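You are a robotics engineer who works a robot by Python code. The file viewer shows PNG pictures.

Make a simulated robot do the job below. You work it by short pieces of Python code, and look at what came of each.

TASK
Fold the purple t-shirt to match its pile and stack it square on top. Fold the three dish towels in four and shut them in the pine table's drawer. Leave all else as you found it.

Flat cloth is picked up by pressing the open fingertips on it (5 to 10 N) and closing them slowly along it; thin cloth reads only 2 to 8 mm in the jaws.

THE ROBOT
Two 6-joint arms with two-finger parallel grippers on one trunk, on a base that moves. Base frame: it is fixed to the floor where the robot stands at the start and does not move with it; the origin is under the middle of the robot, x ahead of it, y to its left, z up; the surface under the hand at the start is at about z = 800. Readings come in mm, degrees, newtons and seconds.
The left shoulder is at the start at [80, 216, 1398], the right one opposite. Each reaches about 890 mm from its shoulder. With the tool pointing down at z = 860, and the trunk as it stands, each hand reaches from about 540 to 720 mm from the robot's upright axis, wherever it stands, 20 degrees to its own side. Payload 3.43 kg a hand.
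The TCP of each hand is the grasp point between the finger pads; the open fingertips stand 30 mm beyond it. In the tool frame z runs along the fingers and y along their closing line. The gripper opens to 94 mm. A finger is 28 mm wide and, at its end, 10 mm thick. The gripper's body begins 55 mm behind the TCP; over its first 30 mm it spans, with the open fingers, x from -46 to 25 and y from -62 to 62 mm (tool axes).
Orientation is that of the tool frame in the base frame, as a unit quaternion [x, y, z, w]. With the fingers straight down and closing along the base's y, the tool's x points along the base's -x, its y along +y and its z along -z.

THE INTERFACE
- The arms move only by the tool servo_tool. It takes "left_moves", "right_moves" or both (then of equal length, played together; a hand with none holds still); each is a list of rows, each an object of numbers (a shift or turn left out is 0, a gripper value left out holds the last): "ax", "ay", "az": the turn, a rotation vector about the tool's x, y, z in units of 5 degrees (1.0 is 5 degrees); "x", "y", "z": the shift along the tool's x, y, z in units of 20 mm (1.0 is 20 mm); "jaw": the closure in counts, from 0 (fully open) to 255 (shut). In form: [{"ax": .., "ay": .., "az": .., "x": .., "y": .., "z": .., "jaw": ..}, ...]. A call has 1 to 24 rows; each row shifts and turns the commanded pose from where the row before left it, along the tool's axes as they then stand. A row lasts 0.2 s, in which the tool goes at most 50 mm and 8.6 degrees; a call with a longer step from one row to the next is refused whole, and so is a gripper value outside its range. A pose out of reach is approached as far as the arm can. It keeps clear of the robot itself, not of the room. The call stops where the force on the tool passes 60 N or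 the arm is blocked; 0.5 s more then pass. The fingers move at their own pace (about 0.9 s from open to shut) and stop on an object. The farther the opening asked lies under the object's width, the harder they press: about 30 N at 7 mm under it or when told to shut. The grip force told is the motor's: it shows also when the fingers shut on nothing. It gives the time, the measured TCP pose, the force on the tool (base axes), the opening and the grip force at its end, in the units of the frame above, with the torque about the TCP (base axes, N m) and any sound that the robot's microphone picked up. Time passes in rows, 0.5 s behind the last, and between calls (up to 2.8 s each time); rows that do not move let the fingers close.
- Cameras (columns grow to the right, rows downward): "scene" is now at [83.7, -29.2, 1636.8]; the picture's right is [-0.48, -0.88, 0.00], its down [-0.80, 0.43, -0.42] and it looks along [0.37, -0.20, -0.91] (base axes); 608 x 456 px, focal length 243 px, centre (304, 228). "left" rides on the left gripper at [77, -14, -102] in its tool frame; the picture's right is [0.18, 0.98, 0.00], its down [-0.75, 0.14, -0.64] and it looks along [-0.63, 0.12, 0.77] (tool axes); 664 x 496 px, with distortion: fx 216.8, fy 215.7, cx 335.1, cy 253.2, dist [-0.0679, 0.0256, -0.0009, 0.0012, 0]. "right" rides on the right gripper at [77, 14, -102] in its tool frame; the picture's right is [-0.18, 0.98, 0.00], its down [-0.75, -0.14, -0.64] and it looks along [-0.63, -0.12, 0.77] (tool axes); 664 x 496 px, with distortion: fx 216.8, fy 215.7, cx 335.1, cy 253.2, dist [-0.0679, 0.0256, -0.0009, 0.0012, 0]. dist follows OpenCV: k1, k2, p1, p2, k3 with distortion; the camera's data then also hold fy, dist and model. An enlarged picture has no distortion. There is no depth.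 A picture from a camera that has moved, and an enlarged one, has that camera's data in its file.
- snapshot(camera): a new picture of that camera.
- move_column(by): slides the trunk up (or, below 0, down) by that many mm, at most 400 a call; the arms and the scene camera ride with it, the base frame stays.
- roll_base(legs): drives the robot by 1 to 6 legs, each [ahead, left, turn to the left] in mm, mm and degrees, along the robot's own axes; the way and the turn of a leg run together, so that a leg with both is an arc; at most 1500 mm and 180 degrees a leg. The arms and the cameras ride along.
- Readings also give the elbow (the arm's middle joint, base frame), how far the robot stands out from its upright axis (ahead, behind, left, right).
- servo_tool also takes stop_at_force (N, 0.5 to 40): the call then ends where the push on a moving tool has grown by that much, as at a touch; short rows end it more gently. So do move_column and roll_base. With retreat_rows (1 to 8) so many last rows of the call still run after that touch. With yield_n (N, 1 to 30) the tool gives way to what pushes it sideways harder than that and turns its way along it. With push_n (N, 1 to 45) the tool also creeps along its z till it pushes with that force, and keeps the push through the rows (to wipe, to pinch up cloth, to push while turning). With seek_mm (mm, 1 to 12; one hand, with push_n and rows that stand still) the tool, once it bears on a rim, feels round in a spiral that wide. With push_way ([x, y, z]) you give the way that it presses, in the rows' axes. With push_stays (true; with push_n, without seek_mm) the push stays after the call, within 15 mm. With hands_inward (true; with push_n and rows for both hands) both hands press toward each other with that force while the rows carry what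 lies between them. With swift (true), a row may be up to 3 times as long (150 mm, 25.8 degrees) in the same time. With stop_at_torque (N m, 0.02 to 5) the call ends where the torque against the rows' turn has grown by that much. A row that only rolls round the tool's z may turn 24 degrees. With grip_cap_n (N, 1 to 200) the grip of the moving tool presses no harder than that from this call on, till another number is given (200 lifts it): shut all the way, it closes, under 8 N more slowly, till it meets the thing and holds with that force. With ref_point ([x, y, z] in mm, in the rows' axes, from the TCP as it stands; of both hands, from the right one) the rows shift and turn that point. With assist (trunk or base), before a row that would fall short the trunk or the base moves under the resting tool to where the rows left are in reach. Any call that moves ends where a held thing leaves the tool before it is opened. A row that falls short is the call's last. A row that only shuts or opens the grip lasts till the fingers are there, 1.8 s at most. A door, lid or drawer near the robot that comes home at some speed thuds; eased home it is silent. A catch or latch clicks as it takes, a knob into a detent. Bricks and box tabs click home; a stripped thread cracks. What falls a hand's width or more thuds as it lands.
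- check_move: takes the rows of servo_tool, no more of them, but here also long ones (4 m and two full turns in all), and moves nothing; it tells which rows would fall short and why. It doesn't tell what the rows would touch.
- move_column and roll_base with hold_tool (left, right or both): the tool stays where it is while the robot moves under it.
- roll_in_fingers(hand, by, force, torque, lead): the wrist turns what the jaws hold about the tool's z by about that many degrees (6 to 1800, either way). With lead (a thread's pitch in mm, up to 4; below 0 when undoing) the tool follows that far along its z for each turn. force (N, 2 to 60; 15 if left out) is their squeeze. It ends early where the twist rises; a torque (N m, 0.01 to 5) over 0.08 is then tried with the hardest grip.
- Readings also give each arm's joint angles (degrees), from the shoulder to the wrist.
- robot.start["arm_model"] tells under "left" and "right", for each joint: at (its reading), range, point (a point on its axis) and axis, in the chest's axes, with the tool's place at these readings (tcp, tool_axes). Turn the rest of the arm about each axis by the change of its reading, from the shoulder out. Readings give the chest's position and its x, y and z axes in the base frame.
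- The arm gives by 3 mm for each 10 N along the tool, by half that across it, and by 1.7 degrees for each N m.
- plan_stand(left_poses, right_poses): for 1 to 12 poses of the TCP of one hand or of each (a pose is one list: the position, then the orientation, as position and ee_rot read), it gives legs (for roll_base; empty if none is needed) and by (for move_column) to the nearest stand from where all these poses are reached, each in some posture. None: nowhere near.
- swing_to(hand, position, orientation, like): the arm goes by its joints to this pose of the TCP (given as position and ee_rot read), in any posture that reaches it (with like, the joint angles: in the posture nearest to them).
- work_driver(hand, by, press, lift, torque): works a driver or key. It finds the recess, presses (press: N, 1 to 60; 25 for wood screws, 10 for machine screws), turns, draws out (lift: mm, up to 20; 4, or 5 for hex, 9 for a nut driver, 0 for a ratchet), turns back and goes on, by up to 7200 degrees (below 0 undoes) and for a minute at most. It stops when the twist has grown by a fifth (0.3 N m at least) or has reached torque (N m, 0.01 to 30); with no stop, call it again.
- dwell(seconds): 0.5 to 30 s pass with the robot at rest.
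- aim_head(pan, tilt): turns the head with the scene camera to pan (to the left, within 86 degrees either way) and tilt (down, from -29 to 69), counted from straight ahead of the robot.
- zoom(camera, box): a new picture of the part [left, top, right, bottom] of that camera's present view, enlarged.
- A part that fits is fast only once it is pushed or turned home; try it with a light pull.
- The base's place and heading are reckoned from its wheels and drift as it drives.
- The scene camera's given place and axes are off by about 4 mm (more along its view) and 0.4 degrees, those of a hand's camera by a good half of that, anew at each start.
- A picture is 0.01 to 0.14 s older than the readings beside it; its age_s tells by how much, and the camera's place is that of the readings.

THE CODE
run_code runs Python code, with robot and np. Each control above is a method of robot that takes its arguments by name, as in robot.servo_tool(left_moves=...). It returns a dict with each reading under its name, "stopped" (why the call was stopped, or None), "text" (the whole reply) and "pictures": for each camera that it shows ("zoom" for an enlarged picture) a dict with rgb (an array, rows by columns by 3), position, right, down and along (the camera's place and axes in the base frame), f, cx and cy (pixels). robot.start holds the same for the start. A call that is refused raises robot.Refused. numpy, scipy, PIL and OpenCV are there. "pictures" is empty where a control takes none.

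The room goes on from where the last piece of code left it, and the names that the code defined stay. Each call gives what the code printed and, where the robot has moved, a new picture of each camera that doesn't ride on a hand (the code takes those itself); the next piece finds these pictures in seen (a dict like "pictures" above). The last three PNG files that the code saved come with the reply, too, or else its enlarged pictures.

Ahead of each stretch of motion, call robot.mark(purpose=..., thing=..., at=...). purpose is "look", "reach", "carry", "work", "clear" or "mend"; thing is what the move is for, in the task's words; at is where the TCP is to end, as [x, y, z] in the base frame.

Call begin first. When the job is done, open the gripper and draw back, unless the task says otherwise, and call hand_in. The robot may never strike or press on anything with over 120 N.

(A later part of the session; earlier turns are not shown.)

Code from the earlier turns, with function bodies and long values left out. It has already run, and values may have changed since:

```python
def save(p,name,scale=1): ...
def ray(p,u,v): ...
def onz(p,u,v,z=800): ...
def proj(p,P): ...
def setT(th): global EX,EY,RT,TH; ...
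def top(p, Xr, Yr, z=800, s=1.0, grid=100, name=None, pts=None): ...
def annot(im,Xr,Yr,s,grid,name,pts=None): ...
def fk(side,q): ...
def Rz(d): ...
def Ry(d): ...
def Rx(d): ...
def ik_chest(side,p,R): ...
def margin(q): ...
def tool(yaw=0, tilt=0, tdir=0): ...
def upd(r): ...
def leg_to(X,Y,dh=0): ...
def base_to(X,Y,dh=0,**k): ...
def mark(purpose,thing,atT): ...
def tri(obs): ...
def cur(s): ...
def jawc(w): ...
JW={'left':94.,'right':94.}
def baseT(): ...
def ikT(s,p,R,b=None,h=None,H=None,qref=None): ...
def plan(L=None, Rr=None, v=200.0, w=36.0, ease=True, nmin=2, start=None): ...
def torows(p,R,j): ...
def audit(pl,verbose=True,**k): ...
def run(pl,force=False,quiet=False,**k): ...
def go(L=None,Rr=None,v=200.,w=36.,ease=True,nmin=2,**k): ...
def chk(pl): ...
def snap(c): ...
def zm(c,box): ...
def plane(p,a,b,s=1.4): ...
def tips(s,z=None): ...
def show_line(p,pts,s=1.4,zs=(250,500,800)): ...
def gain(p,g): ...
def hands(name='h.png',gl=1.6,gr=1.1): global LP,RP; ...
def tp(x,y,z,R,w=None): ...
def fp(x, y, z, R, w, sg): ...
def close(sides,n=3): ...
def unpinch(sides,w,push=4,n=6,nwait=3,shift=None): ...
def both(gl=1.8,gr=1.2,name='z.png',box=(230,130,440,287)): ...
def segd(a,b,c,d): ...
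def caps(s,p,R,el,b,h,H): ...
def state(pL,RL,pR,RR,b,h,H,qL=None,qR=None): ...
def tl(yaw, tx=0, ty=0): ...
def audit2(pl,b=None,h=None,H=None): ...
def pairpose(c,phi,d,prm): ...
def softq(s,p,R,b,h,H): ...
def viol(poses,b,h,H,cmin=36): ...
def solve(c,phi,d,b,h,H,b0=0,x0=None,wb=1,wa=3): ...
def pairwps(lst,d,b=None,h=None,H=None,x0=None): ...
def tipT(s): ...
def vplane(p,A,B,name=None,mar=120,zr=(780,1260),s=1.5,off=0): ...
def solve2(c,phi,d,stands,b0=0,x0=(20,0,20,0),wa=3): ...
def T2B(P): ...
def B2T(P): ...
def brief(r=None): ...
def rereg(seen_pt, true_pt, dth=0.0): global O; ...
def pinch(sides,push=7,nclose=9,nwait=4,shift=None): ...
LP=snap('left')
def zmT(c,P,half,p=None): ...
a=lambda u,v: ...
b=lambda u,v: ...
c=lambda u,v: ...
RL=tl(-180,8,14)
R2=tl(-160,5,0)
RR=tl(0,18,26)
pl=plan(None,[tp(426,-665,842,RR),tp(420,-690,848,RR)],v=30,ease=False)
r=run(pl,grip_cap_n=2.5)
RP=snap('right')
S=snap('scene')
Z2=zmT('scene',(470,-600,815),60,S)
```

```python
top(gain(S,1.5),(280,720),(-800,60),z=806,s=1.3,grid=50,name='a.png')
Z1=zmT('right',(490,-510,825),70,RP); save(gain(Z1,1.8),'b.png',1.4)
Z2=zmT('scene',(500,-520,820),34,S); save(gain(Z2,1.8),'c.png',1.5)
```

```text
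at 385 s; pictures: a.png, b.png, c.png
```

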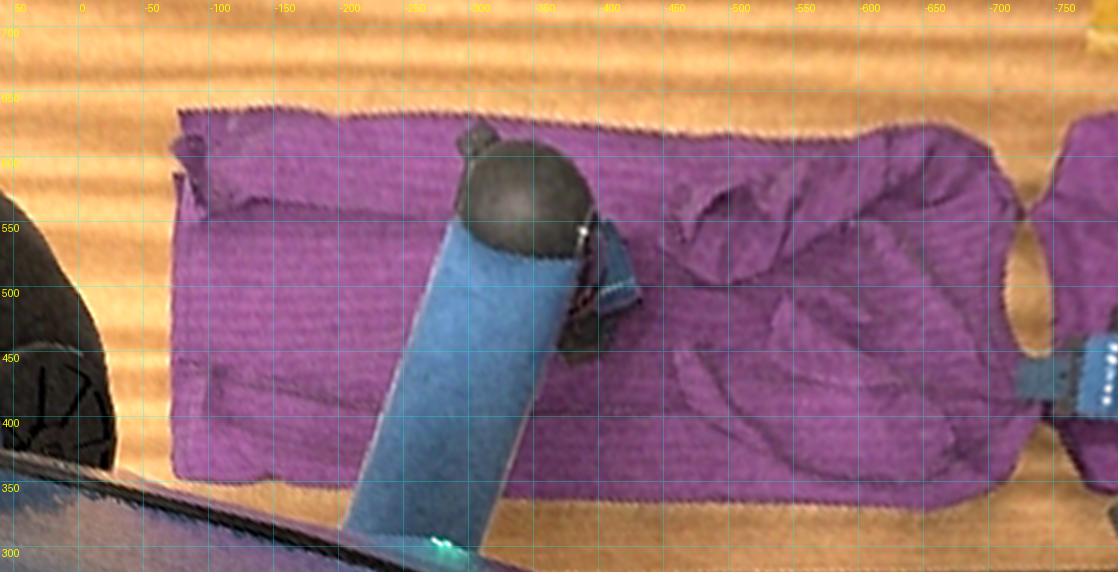

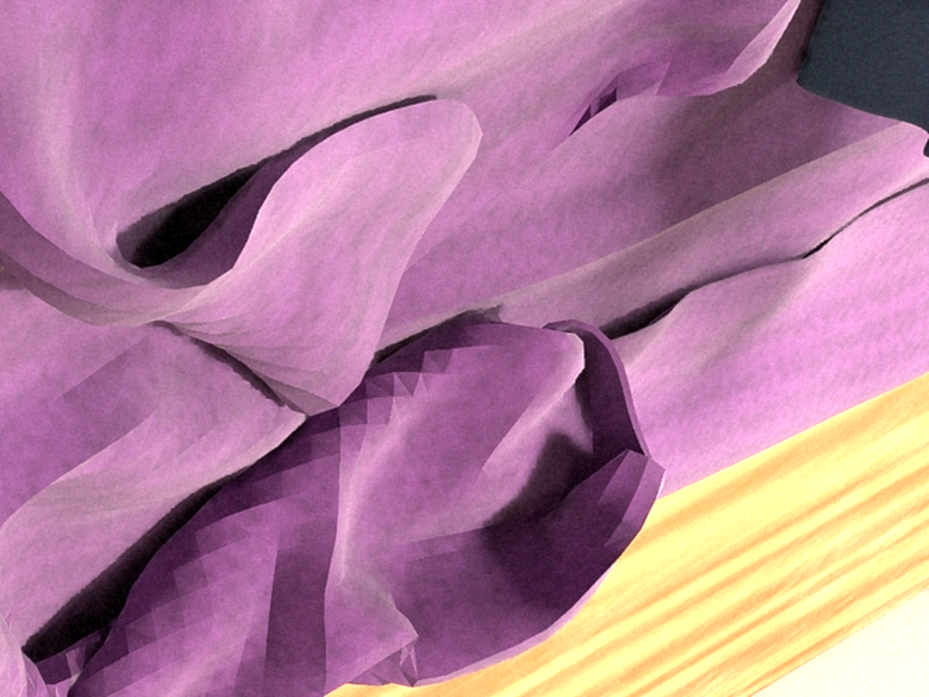

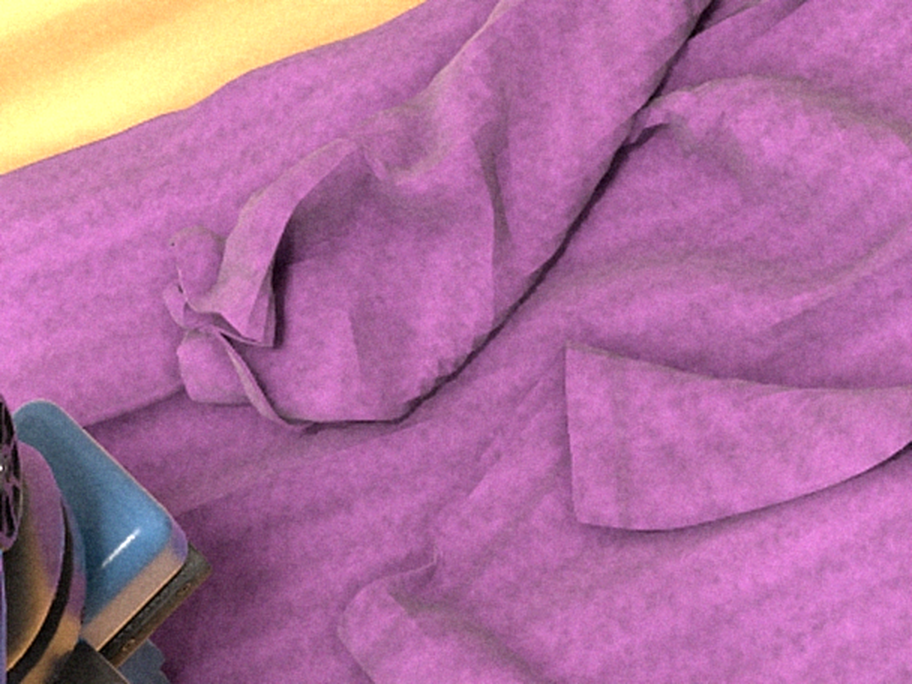

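```python
a=lambda u,v:(Z1,u/1.4,v/1.4); b=lambda u,v:(Z2,u/1.5,v/1.5)
for n,x,y in [('corner',(630,452),(272,345)),('top',(663,470),(220,310)),('top2',(663,470),(262,345)),('cuffedge',(580,337),(228,345)),('cuff low',(490,320),(288,422)),('ridge',(415,640),(355,143)),('ridge2',(415,640),(385,180)),('near tip',(470,112),(577,520)),('near fold',(335,405),(567,345))]:
    print(n,tri([a(*x),b(*y)]))
```

```text
corner (array([ 515. , -475.4,  847.7]), [1.3, 1.3])
top (array([ 525.7, -465.5,  852.5]), [1.9, 1.9])
top2 (array([ 514.4, -473.9,  854.2]), [2.4, 2.4])
cuffedge (array([ 522.8, -459.4,  822. ]), [8.8, 8.8])
cuff low (array([ 511.2, -469.3,  805.7]), [1.4, 1.4])
ridge (array([ 554.6, -514.6,  848.4]), [3.2, 3.2])
ridge2 (array([ 543.4, -520.1,  849.8]), [1.0, 1.0])
near tip (array([ 442.8, -527. ,  812. ]), [0.9, 0.9])
near fold (array([ 486.3, -545. ,  823. ]), [0.3, 0.3])
at 385 s; pictures: none, as the robot has not moved
```

```python
mark('clear','purple t-shirt',[380,-760,950])
go(None,[tp(408,-718,836,RR)],v=50,quiet=True)
upd(robot.servo_tool(right_moves=[dict(jaw=jawc(w)) for w in (12,18,24,24)],grip_cap_n=200)); JW['right']=24.
R3=tl(-75,0,0)
pl=plan([tp(462,-391,850,R2,26),tp(490,-425,900,tl(-120,3,0),40),tp(522,-474,890,R3,52)],
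        [tp(398,-732,868,RR,26),tp(375,-745,905,tl(0,10,16),34),tp(360,-745,920,tl(0,5,8),44)],v=160,w=40)
audit(pl); audit2(pl); chk(pl)
mark('reach','purple t-shirt',[524,-476,856])
run(pl)
LP=snap('left'); ZL=zm('left',(200,110,480,320)); save(gain(ZL,2.3),'a.png',1.4)
print(proj(ZL,T2B(np.array([[515,-475,848.],[548,-517,849],[526,-465,852]])))*1.4)
```

```text
audit left rows 14 margin (np.float64(7.3), 11, array([   2.,   -5.,    0.,  114.,   -1., -108.,  -67.])) elbow z 1066 jump 8 end q [   0.   -1.    0.  108.    0. -107.  -46.]
 audit right rows 14 margin (np.float64(6.0), 14, array([ -13.,   -1.,    0.,  113.,   10., -109.,  -12.])) elbow z 1067 jump 4 end q [ -13.   -1.    0.  113.   10. -109.  -12.]
 clearance [243, 250, 259, 259, 258, 255, 253, 251, 250, 243, 231, 220, 209, 199, 194]
every row is in reach
t 390.4 stopped None base [  47.4 -461.2] -28.6 H 1430.3
  left tip [ 522.4 -473.3  886.8] F [ 1.2 -0.3  0.3] w 51.1 gf 0.1 q [   0   -2    0  108    0 -106  -47]
  right tip [ 361.2 -745.2  918.8] F [ 0.9 -1.5 -1.8] w 43.4 gf 0.2 q [ -14   -1    0  113   10 -109  -12]
  err left [ 0.1  0.7 -3.2] 0.5
  err right [ 1.4 -0.2 -1.2] 0.3
[[418.56362172 283.24486838]
 [460.77927506 443.89226912]
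 [474.02195538 274.11766706]]
at 390 s; pictures: scene, a.png
```

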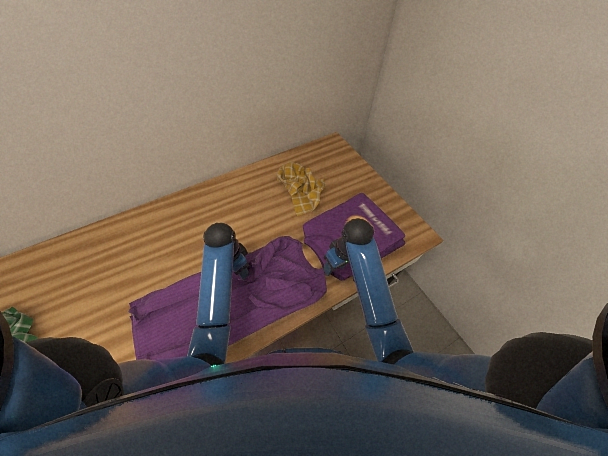

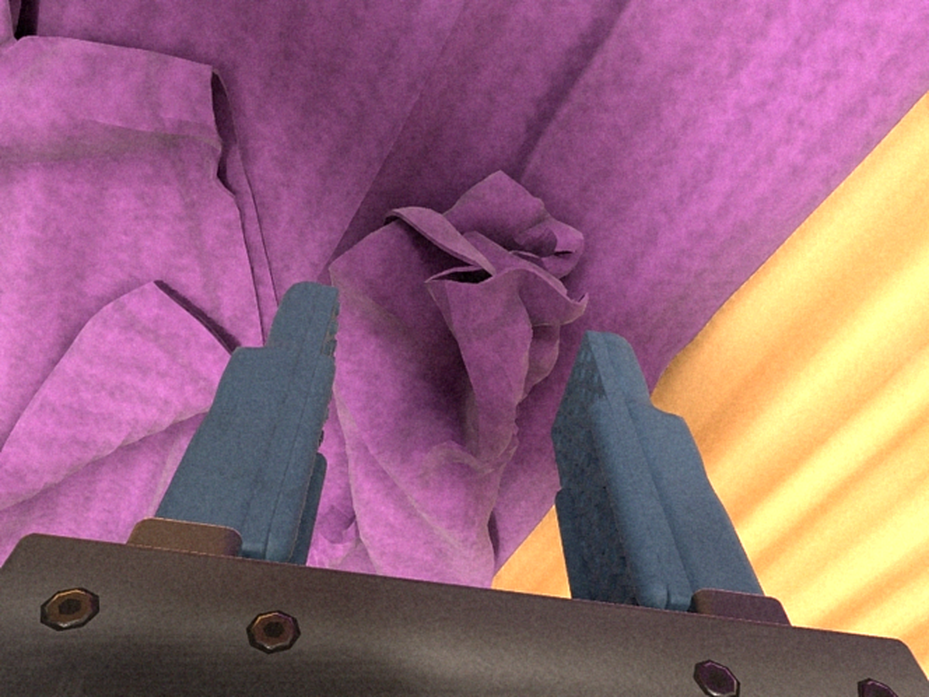

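```python
go([tp(531,-480,830,R3,56)],None,v=80,quiet=True)
ZL=zm('left',(200,110,480,320)); save(gain(ZL,2.3),'a.png',1.2)
close(['left'],n=6)
ZL=zm('left',(200,110,480,320)); save(gain(ZL,2.3),'b.png',1.2)
```

```text
t 395.8 stopped None base [  47.4 -461.2] -28.6 H 1430.3
  left tip [ 531.1 -480.4  830.1] F [ 1.2 -0.7  0.1] w 5.9 gf 29.2 q [  0   0   0  97   0 -96 -46]
  right tip [ 361.2 -745.1  918.9] F [ 0.7 -1.5 -1.8] w 43.4 gf 0.0 q [ -14   -1    0  113   10 -109  -12]
at 396 s; pictures: scene, a.png, b.png
```

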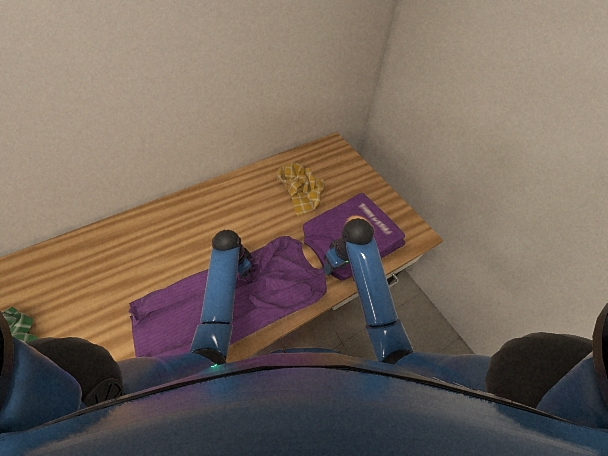

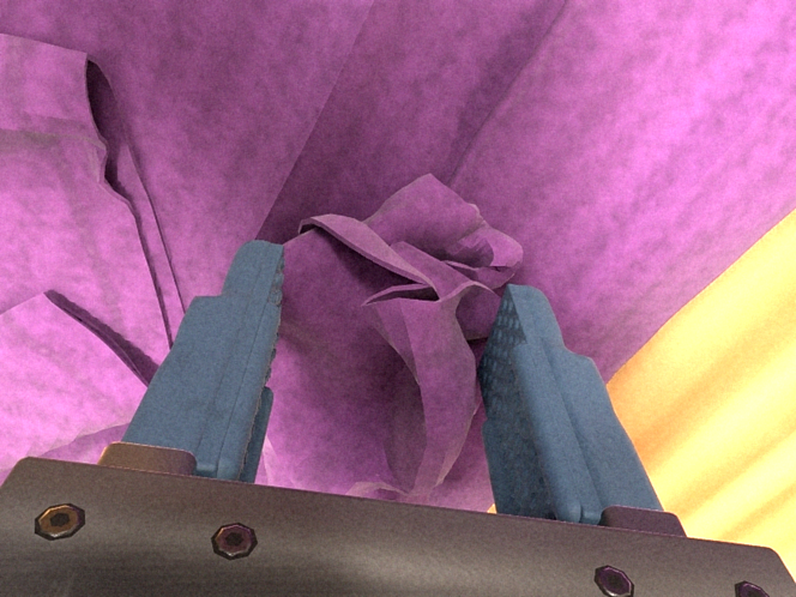

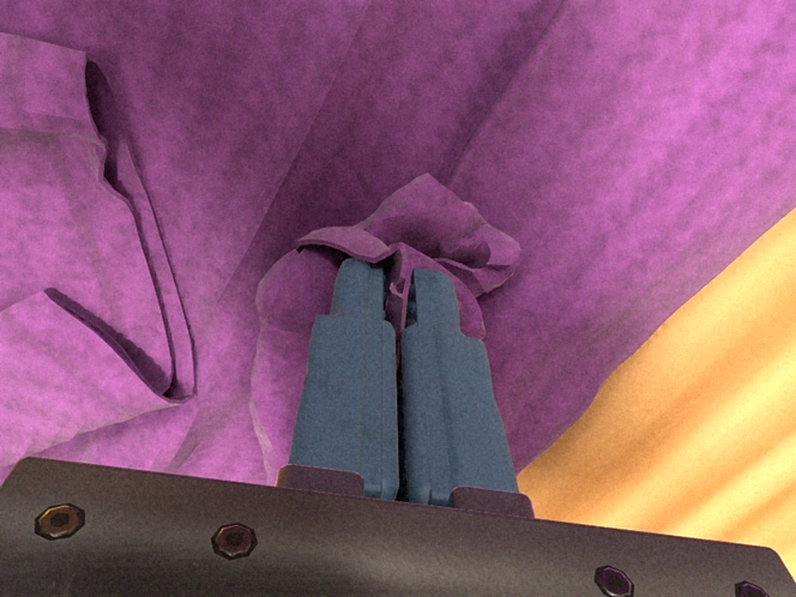

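```python
mark('work','purple t-shirt',[400,-555,860])
R4=tl(-80,6,0)
pl=plan([tp(530,-495,890,R3),tp(495,-535,930,R4)],None,v=100); audit(pl); audit2(pl)
run(pl)
hands('h.png',1.9,1.3)
S=snap('scene'); Z2=zmT('scene',(520,-540,840),55,S); save(gain(Z2,1.8),'c.png',1.5)
ZR=zmT('right',(540,-540,860),80,RP); save(gain(ZR,1.8),'b.png',1.2)
```

```text
audit left rows 8 margin (np.float64(5.4), 8, array([ -13.,   -1.,    0.,  115.,   -4., -110.,  -40.])) elbow z 1068 jump 4 end q [ -13.   -1.    0.  115.   -4. -110.  -40.]
 clearance [206, 202, 194, 185, 177, 165, 149, 130, 121]
t 398.2 stopped None base [  47.4 -461.2] -28.6 H 1430.3
  left tip [ 493.6 -535.3  929.7] F [ 1.4  1.1 -1. ] w 5.6 gf 30.0 q [ -13   -1    0  115   -4 -110  -40]
  right tip [ 361.2 -745.1  919. ] F [ 0.6 -1.6 -1.7] w 43.4 gf 0.1 q [ -14   -1    0  113   10 -109  -12]
  err left [-1.3 -0.3 -0.3] 0.2
at 400 s; pictures: scene, h.png, c.png, b.png
```

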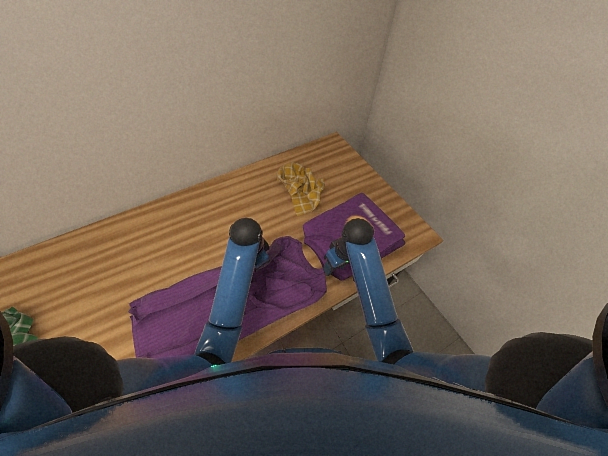

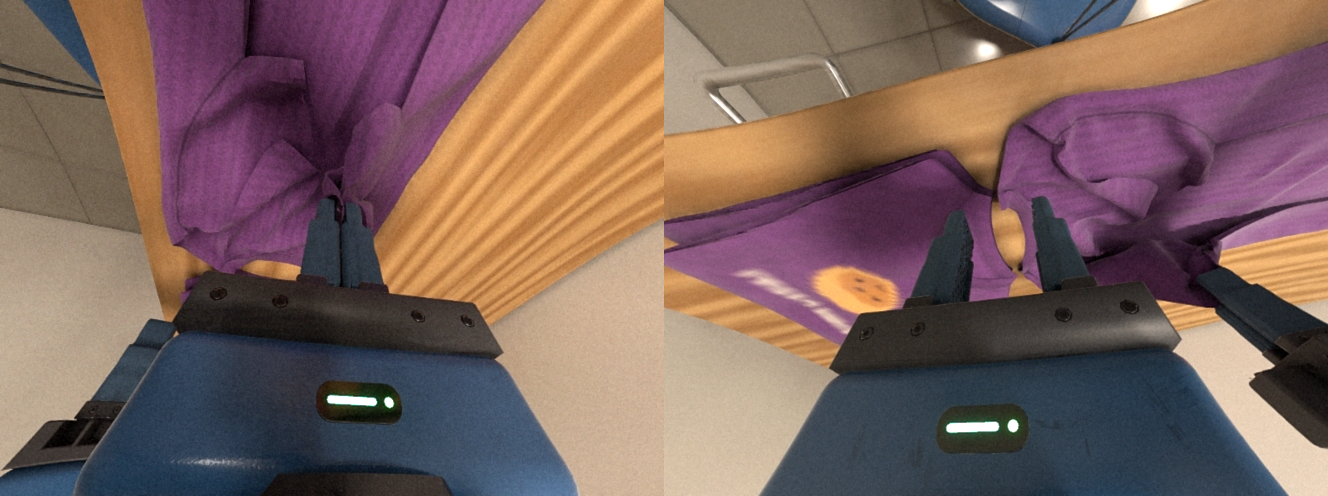

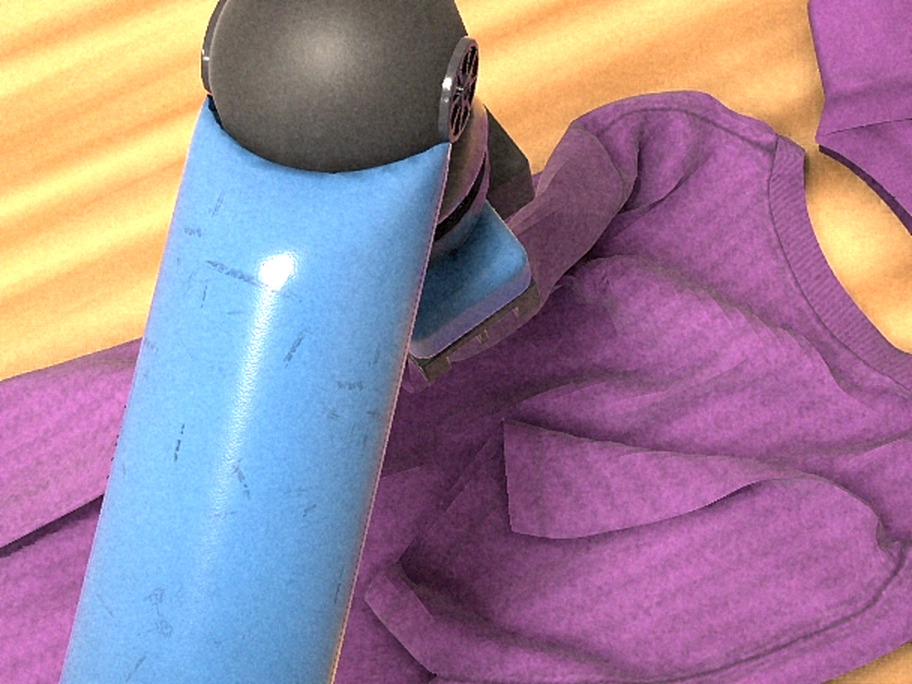

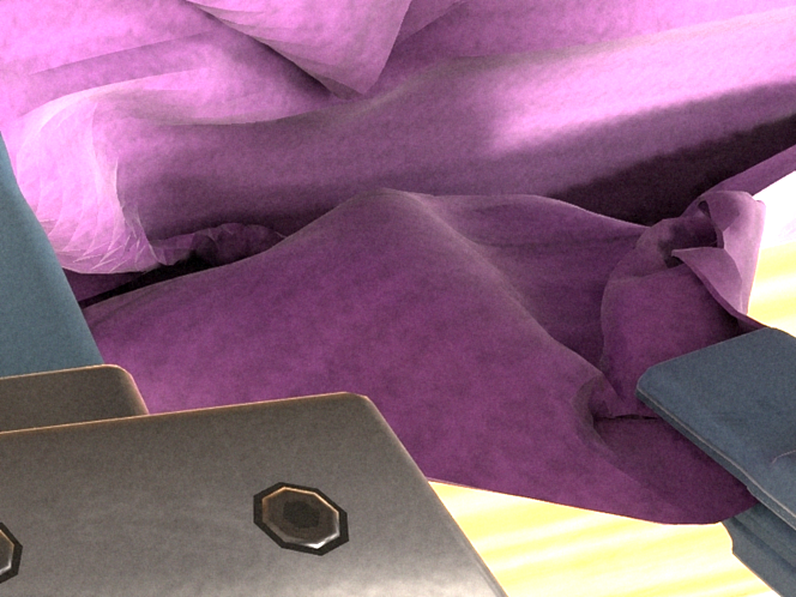

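```python
top(gain(LP,2.3),(300,700),(-720,-200),z=808,s=1.9,grid=50,name='a.png')
top(gain(S,1.6),(280,720),(-800,60),z=806,s=1.3,grid=50,name='b.png')
ZL=zm('left',(230,40,480,230)); save(gain(ZL,2.6),'c.png',1.4)
```

```text
at 401 s; pictures: a.png, b.png, c.png
```

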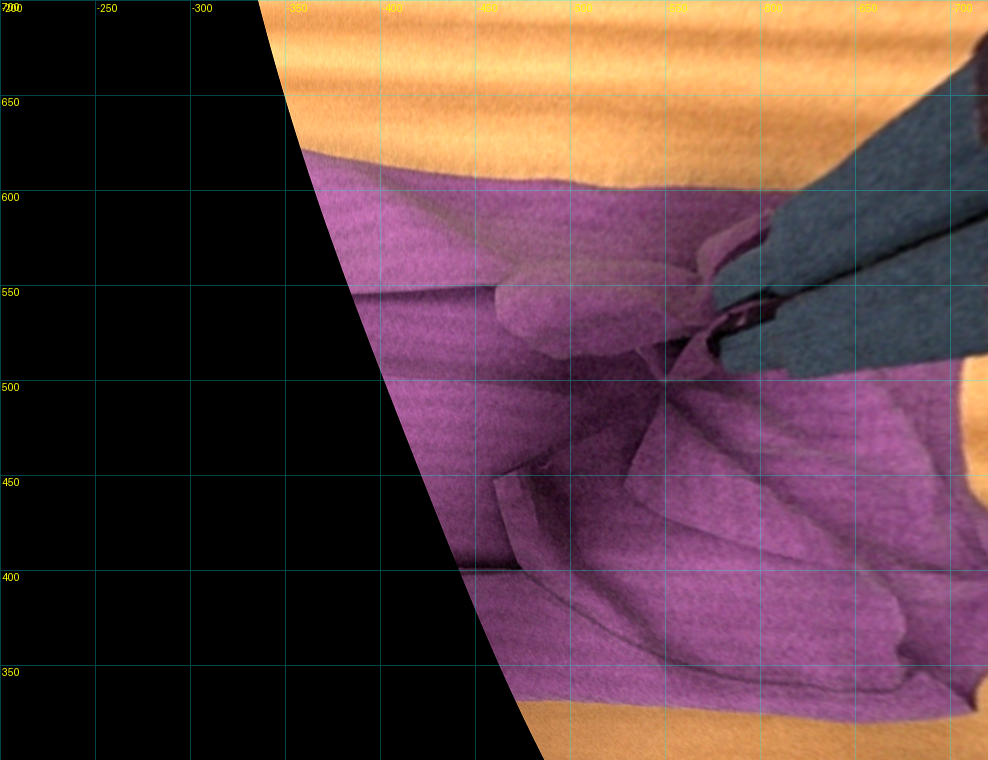

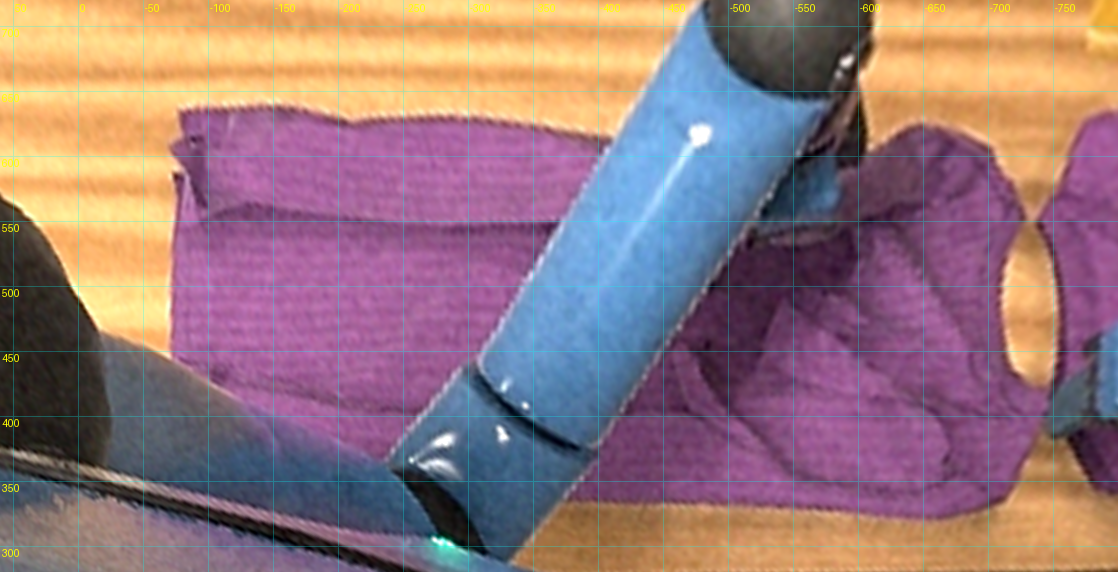

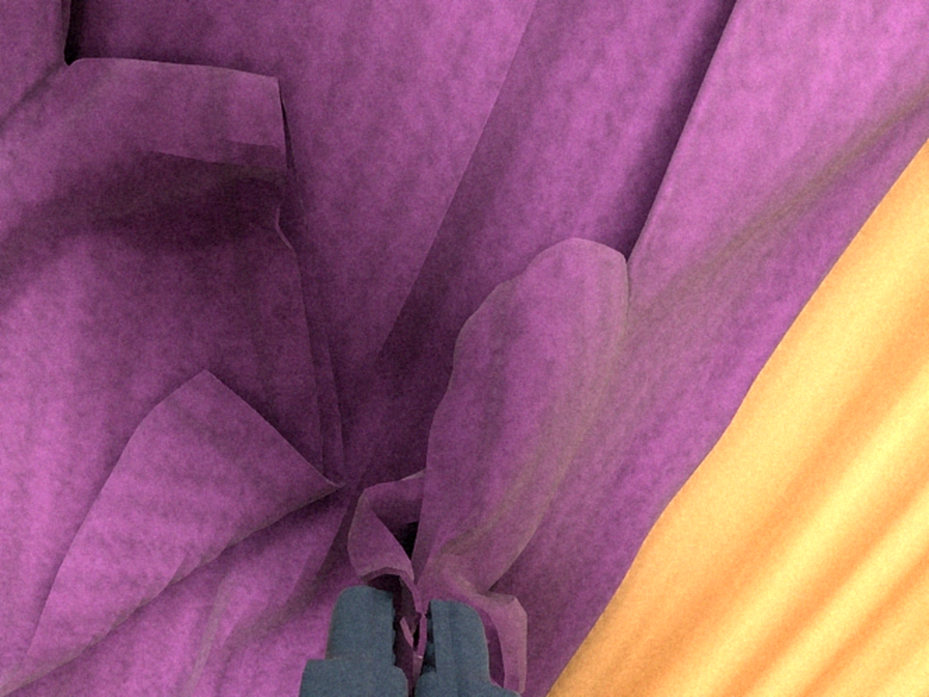

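```python
R5=tl(-85,36,0)
pl=plan([tp(478,-535,895,tl(-82,18,0)),tp(464,-534,855,tl(-84,30,0)),tp(460,-533,828,R5)],None,v=90); audit(pl); audit2(pl); chk(pl)
```

```text
audit left rows 8 margin (np.float64(5.3), 0, array([ -13.,   -1.,    0.,  115.,   -4., -110.,  -39.])) elbow z 1066 jump 6 end q [-37. -17.   0. 104. -34. -73. -13.]
 clearance [120, 117, 113, 113, 114, 111, 111, 114, 116]
every row is in reach
at 401 s; pictures: scene
```

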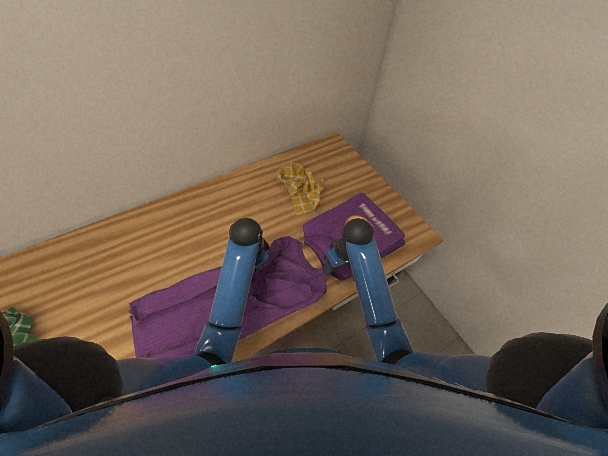

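```python
run(pl,quiet=True)
mark('clear','purple t-shirt',[520,-560,960])
upd(robot.servo_tool(left_moves=[dict(jaw=jawc(w)) for w in (14,22,28,28)])); JW['left']=28.
pl=plan([tp(440,-533,858,R5,30),tp(440,-530,905,tl(-95,25,0),36),tp(520,-520,935,tl(-130,14,0),44)],None,v=150); audit(pl); audit2(pl)
run(pl)
hands('h.png',1.9,1.3)
top(gain(LP,2.3),(300,700),(-780,-300),z=812,s=2.0,grid=50,name='a.png')
top(gain(RP,1.5),(300,700),(-780,-300),z=812,s=2.0,grid=50,name='b.png')
```

```text
audit left rows 10 margin (np.float64(11.6), 10, array([ -12.,   -3.,    0.,  118.,   -9., -103.,  -92.])) elbow z 1066 jump 12 end q [ -12.   -3.    0.  118.   -9. -103.  -92.]
 clearance [117, 117, 115, 114, 115, 117, 121, 128, 137, 150, 156]
t 408.9 stopped None base [  47.4 -461.2] -28.6 H 1430.3
  left tip [ 519.9 -520.7  934.9] F [ 1.6  0.1 -1.4] w 43.8 gf 0.1 q [ -12   -3    0  118   -9 -103  -92]
  right tip [ 361.2 -745.1  918.9] F [ 0.6 -1.4 -1.4] w 43.4 gf 0.1 q [ -14   -1    0  113   10 -109  -12]
  err left [-0.  -0.7 -0.1] 0.2
at 409 s; pictures: scene, h.png, a.png, b.png
```

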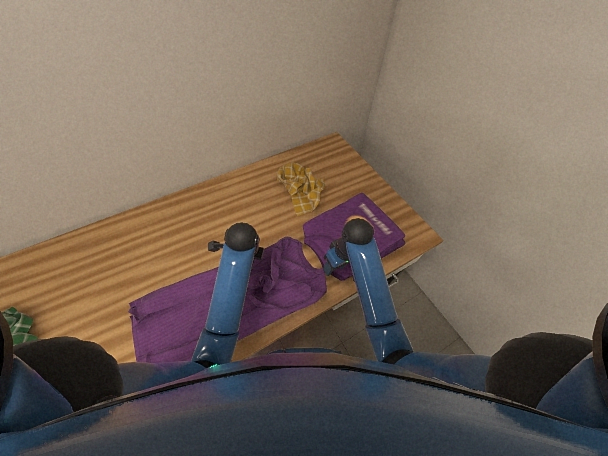

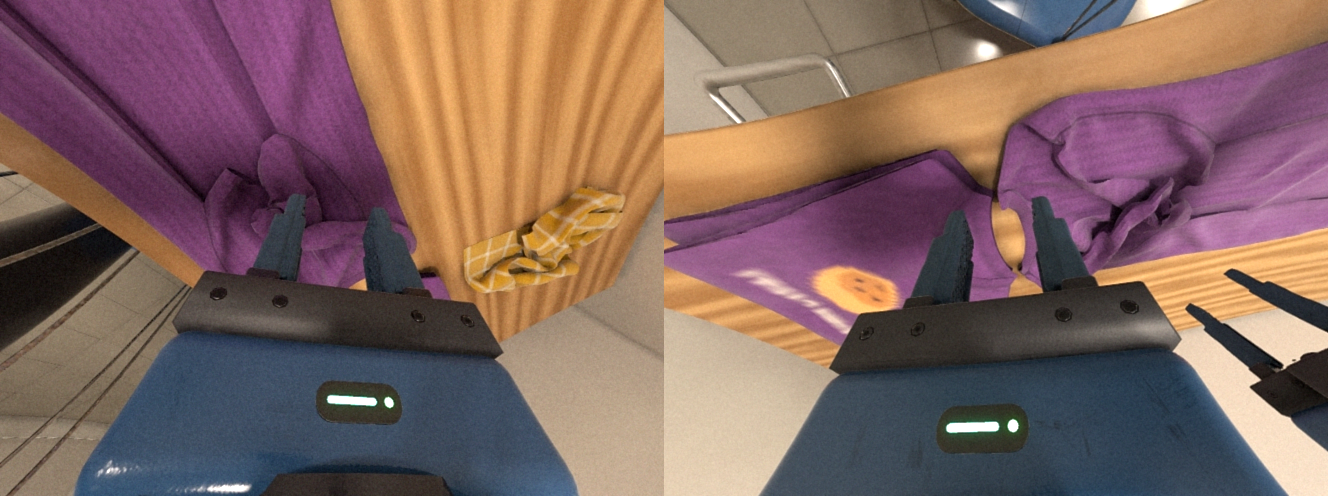

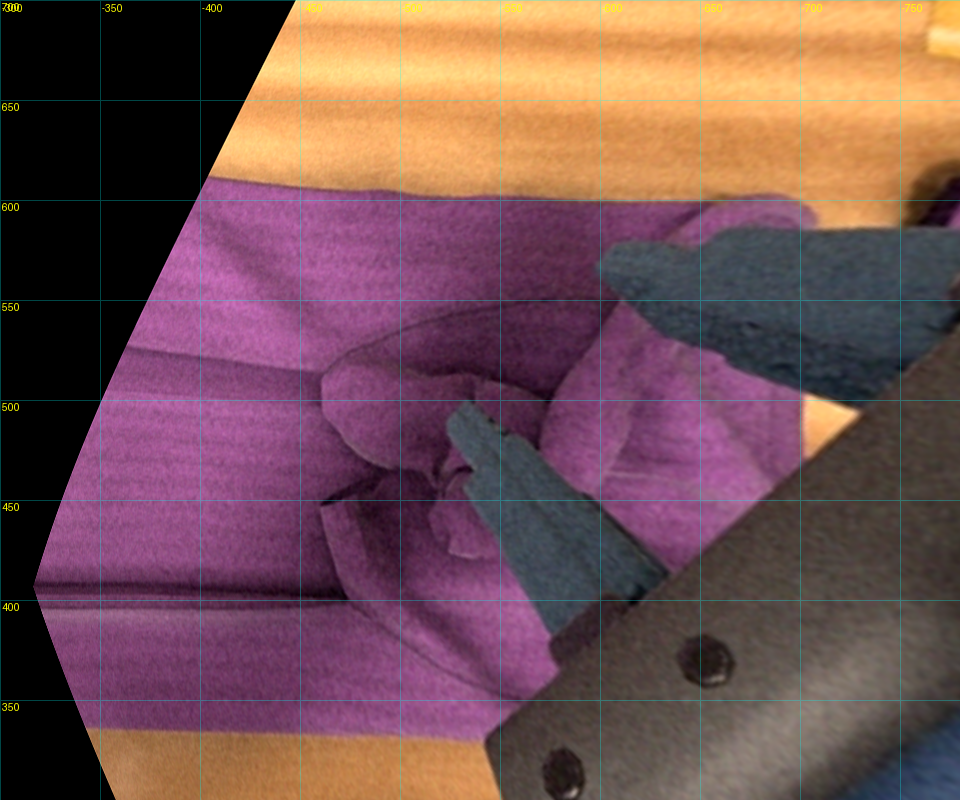

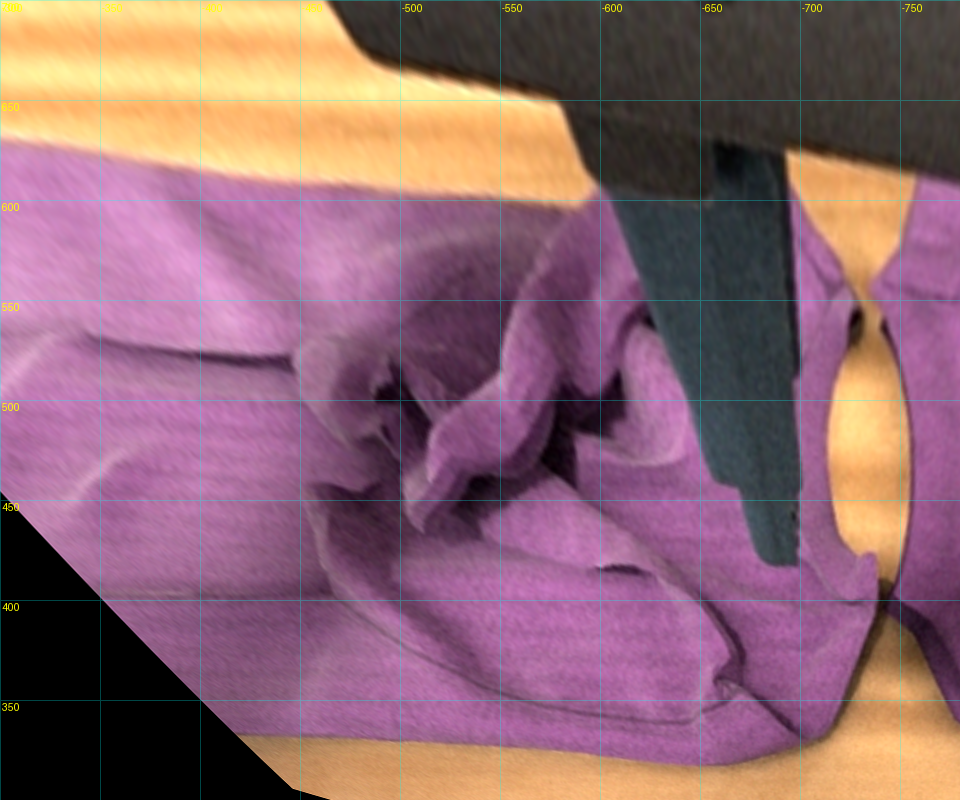

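```python
S=snap('scene')
Z1=zmT('right',(480,-530,825),62,RP); save(gain(Z1,1.9),'a.png',1.4)
Z2=zmT('scene',(490,-550,820),34,S); save(gain(Z2,1.9),'b.png',1.5)
Z3=zmT('left',(490,-530,825),75,LP); save(gain(Z3,2.7),'c.png',1.4)
```

```text
at 409 s; pictures: a.png, b.png, c.png
```

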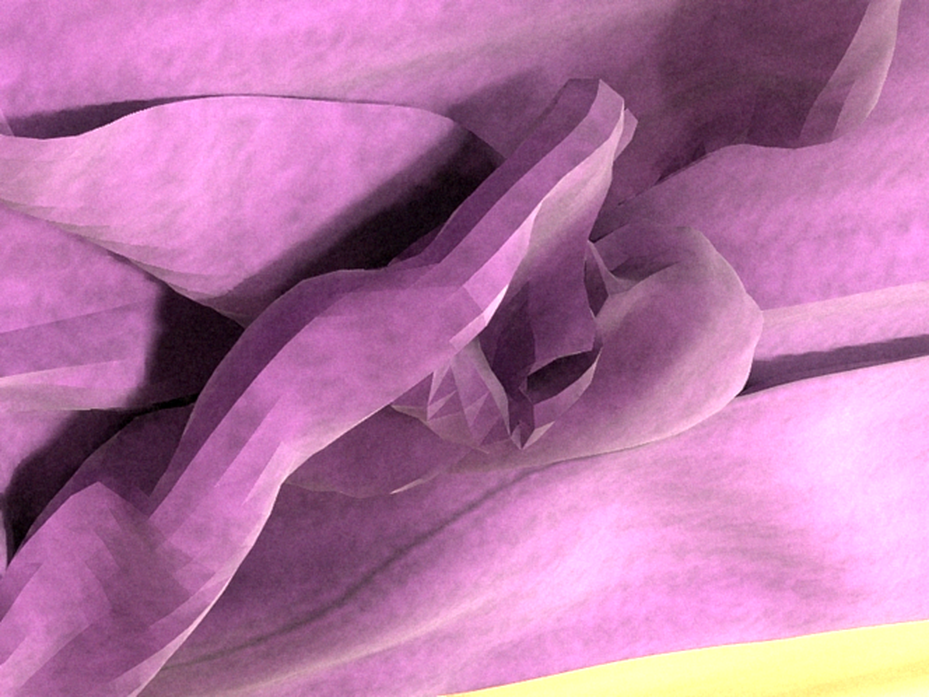

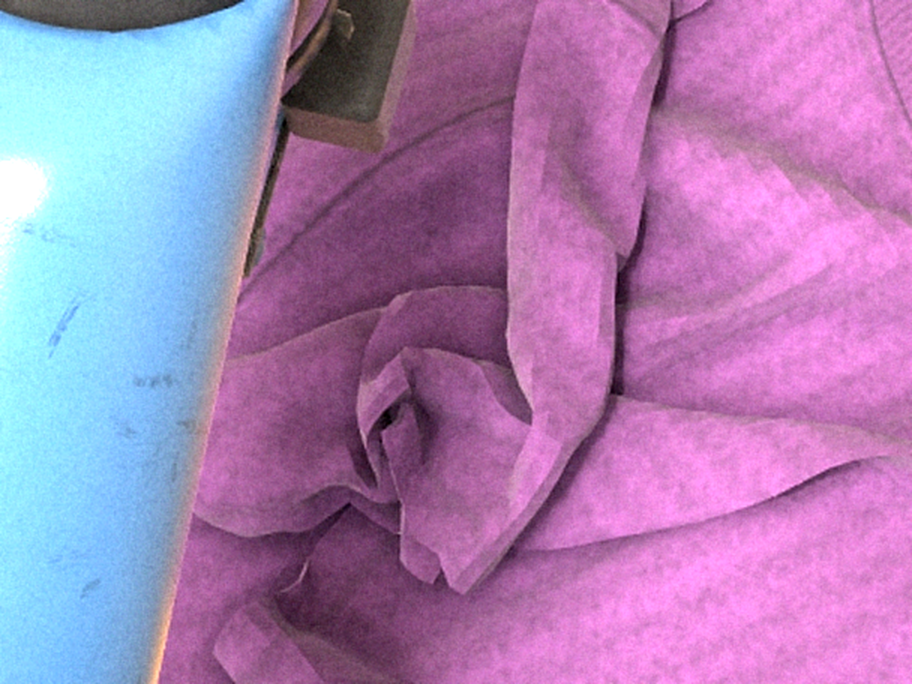

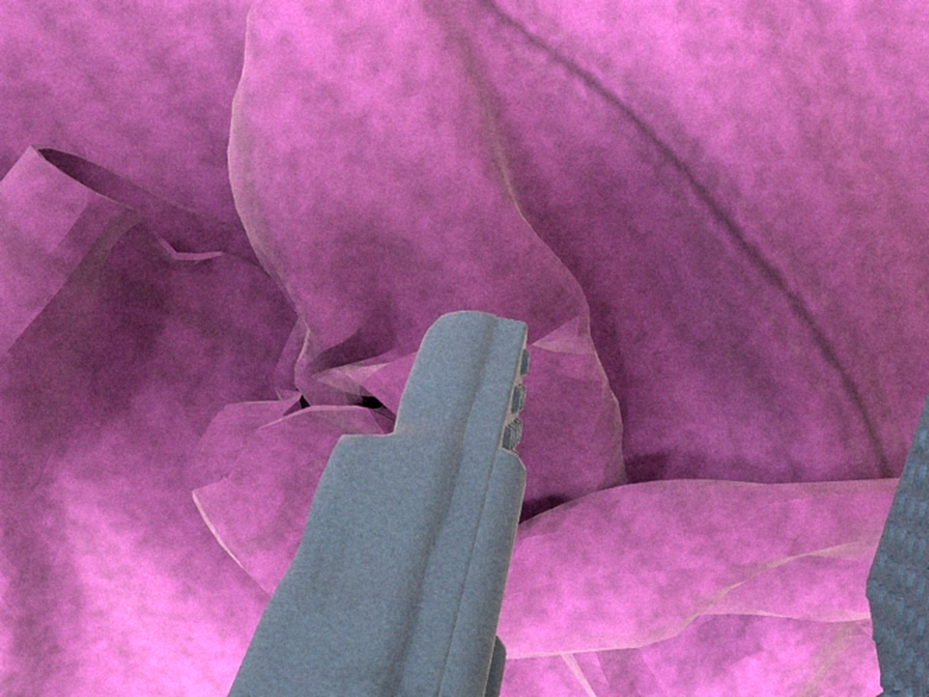

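```python
a=lambda u,v:(Z1,u/1.4,v/1.4); b=lambda u,v:(Z2,u/1.5,v/1.5)
for n,x,y in [('tip',(600,80),(455,588)),('tip2',(570,80),(466,593)),('tip3',(636,120),(433,583)),('ridge',(463,287),(547,450)),('ridge2',(495,315),(532,425)),('curl',(522,447),(405,348)),('hump',(98,483),(622,262)),('top',(300,280),(608,400))]:
    print(n,tri([a(*x),b(*y)]))
```

```text
tip (array([ 427.3, -520.9,  821.5]), [0.0, 0.0])
tip2 (array([ 427. , -523.3,  818.1]), [1.1, 1.1])
tip3 (array([ 431.1, -516.8,  827.5]), [1.8, 1.8])
ridge (array([ 441.7, -557.4,  847.6]), [1.5, 1.5])
ridge2 (array([ 445.8, -555.8,  853.9]), [0.2, 0.2])
curl (array([ 483. , -535.3,  850. ]), [0.3, 0.3])
hump (array([ 489.3, -600.3,  824.5]), [1.5, 1.5])
top (array([ 447.8, -576.8,  833.5]), [2.5, 2.5])
at 409 s; pictures: none, as the robot has not moved
```

```python
R3=tl(-85,4,0)
pl=plan([tp(450,-530,900,tl(-95,8,0),40),tp(434,-532,868,R3,40),tp(434,-532,826,R3,40)],None,v=130); audit(pl); audit2(pl); chk(pl)
mark('mend','purple t-shirt',[434,-532,856])
run(pl)
ZL=zm('left',(200,110,480,320)); save(gain(ZL,2.5),'a.png',1.2)
RP=snap('right'); Z1=zmT('right',(450,-530,835),62,RP); save(gain(Z1,1.9),'b.png',1.2)
```

```text
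audit left rows 10 margin (np.float64(9.8), 3, array([ -16.,   -6.,    0.,  119.,   -8., -105.,  -72.])) elbow z 1066 jump 8 end q [-20.  -9.   0. 105.  -3. -93. -37.]
 clearance [156, 152, 145, 138, 131, 125, 119, 116, 119, 121, 121]
every row is in reach
t 411.3 stopped None base [  47.4 -461.2] -28.6 H 1430.3
  left tip [ 434.2 -531.1  825.3] F [ 1.   0.6 -0.3] w 40.9 gf 0.0 q [-20 -10   0 105  -3 -93 -37]
  right tip [ 361.1 -745.2  918.9] F [ 0.3 -0.7 -1.5] w 43.4 gf 0.0 q [ -14   -1    0  113   10 -109  -12]
  err left [ 0.   0.8 -0.7] 0.3
at 411 s; pictures: scene, a.png, b.png
```

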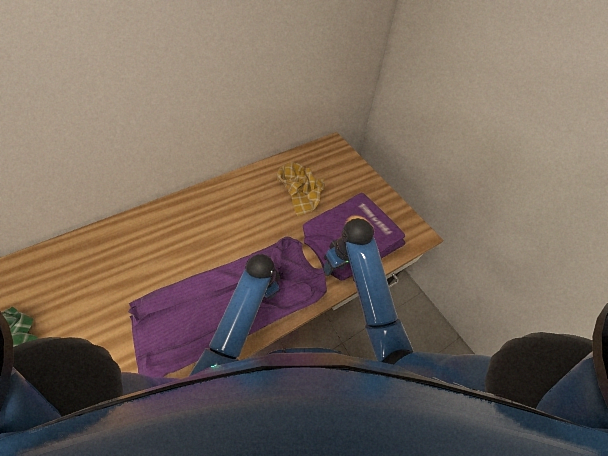

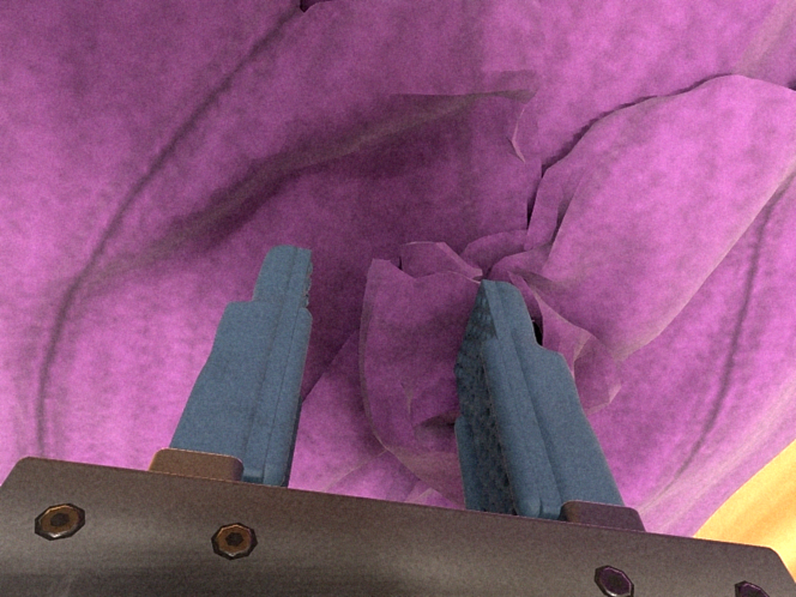

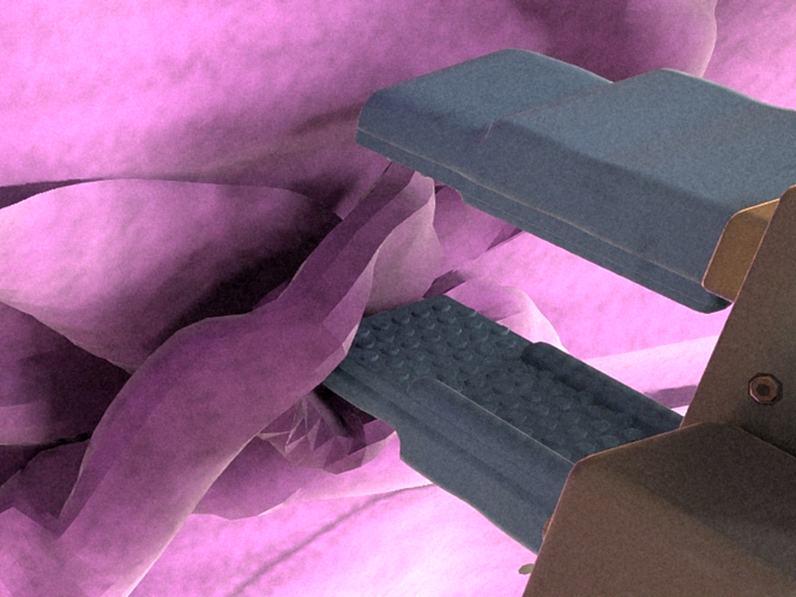

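```python
close(['left'],n=6)
ZL=zm('left',(200,110,480,320)); save(gain(ZL,2.5),'a.png',1.2)
R5=tl(-95,30,8)
pl=plan([tp(420,-542,852,tl(-88,12,2)),tp(395,-560,850,tl(-92,22,6)),tp(378,-570,834,R5)],None,v=80); audit(pl); audit2(pl); chk(pl)
```

```text
t 413.9 stopped None base [  47.4 -461.2] -28.6 H 1430.3
  left tip [ 433.7 -531.9  825.5] F [ 1.7  1.5 -0.8] w 2.4 gf 30.0 q [-20 -10   0 105  -3 -93 -37]
  right tip [ 361.2 -745.1  918.9] F [ 0.5 -0.8 -1.2] w 43.4 gf 0.2 q [ -14   -1    0  113   10 -109  -12]
 audit left rows 8 margin (np.float64(19.9), 6, array([-47., -11.,   0., 106., -25., -95., -20.])) elbow z 1067 jump 6 end q [-54. -10.   0. 101. -31. -94. -14.]
 clearance [120, 115, 105, 94, 81, 72, 69, 73, 76]
every row is in reach
at 414 s; pictures: scene, a.png
```

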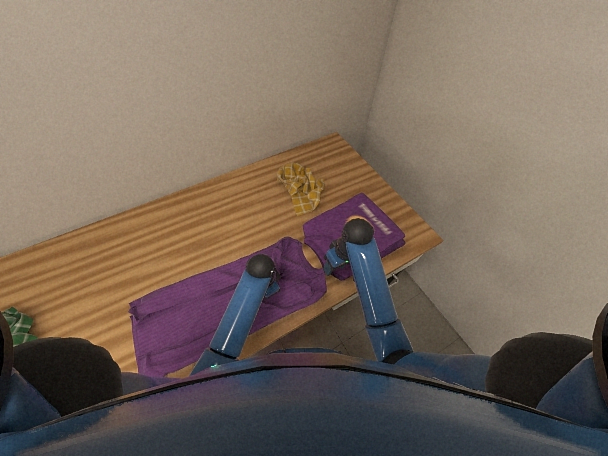

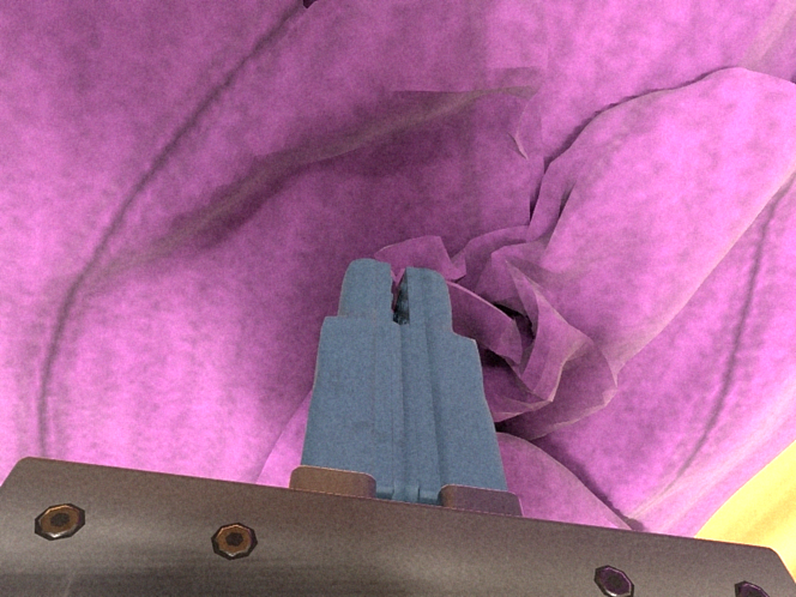

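```python
mark('mend','purple t-shirt',[365,-572,860])
run(pl)
hands('h.png',2.2,1.4)
S=snap('scene'); Z2=zmT('scene',(470,-560,820),55,S); top(gain(Z2,1.8),(290,670),(-780,-380),z=815,s=2.3,grid=50,name='c.png')
Z1=zmT('right',(470,-540,825),72,RP); save(gain(Z1,1.9),'b.png',1.2)
```

```text
t 416.0 stopped None base [  47.4 -461.2] -28.6 H 1430.3
  left tip [ 378.1 -569.5  834.6] F [ 1.1  1.4 -1.9] w 2.4 gf 29.4 q [-53 -10   0 101 -31 -94 -15]
  right tip [ 361.2 -745.1  919. ] F [ 0.3 -0.9 -1.4] w 43.4 gf 0.0 q [ -14   -1    0  113   10 -109  -12]
  err left [0.2 0.4 0.6] 0.3
at 416 s; pictures: scene, h.png, c.png, b.png
```

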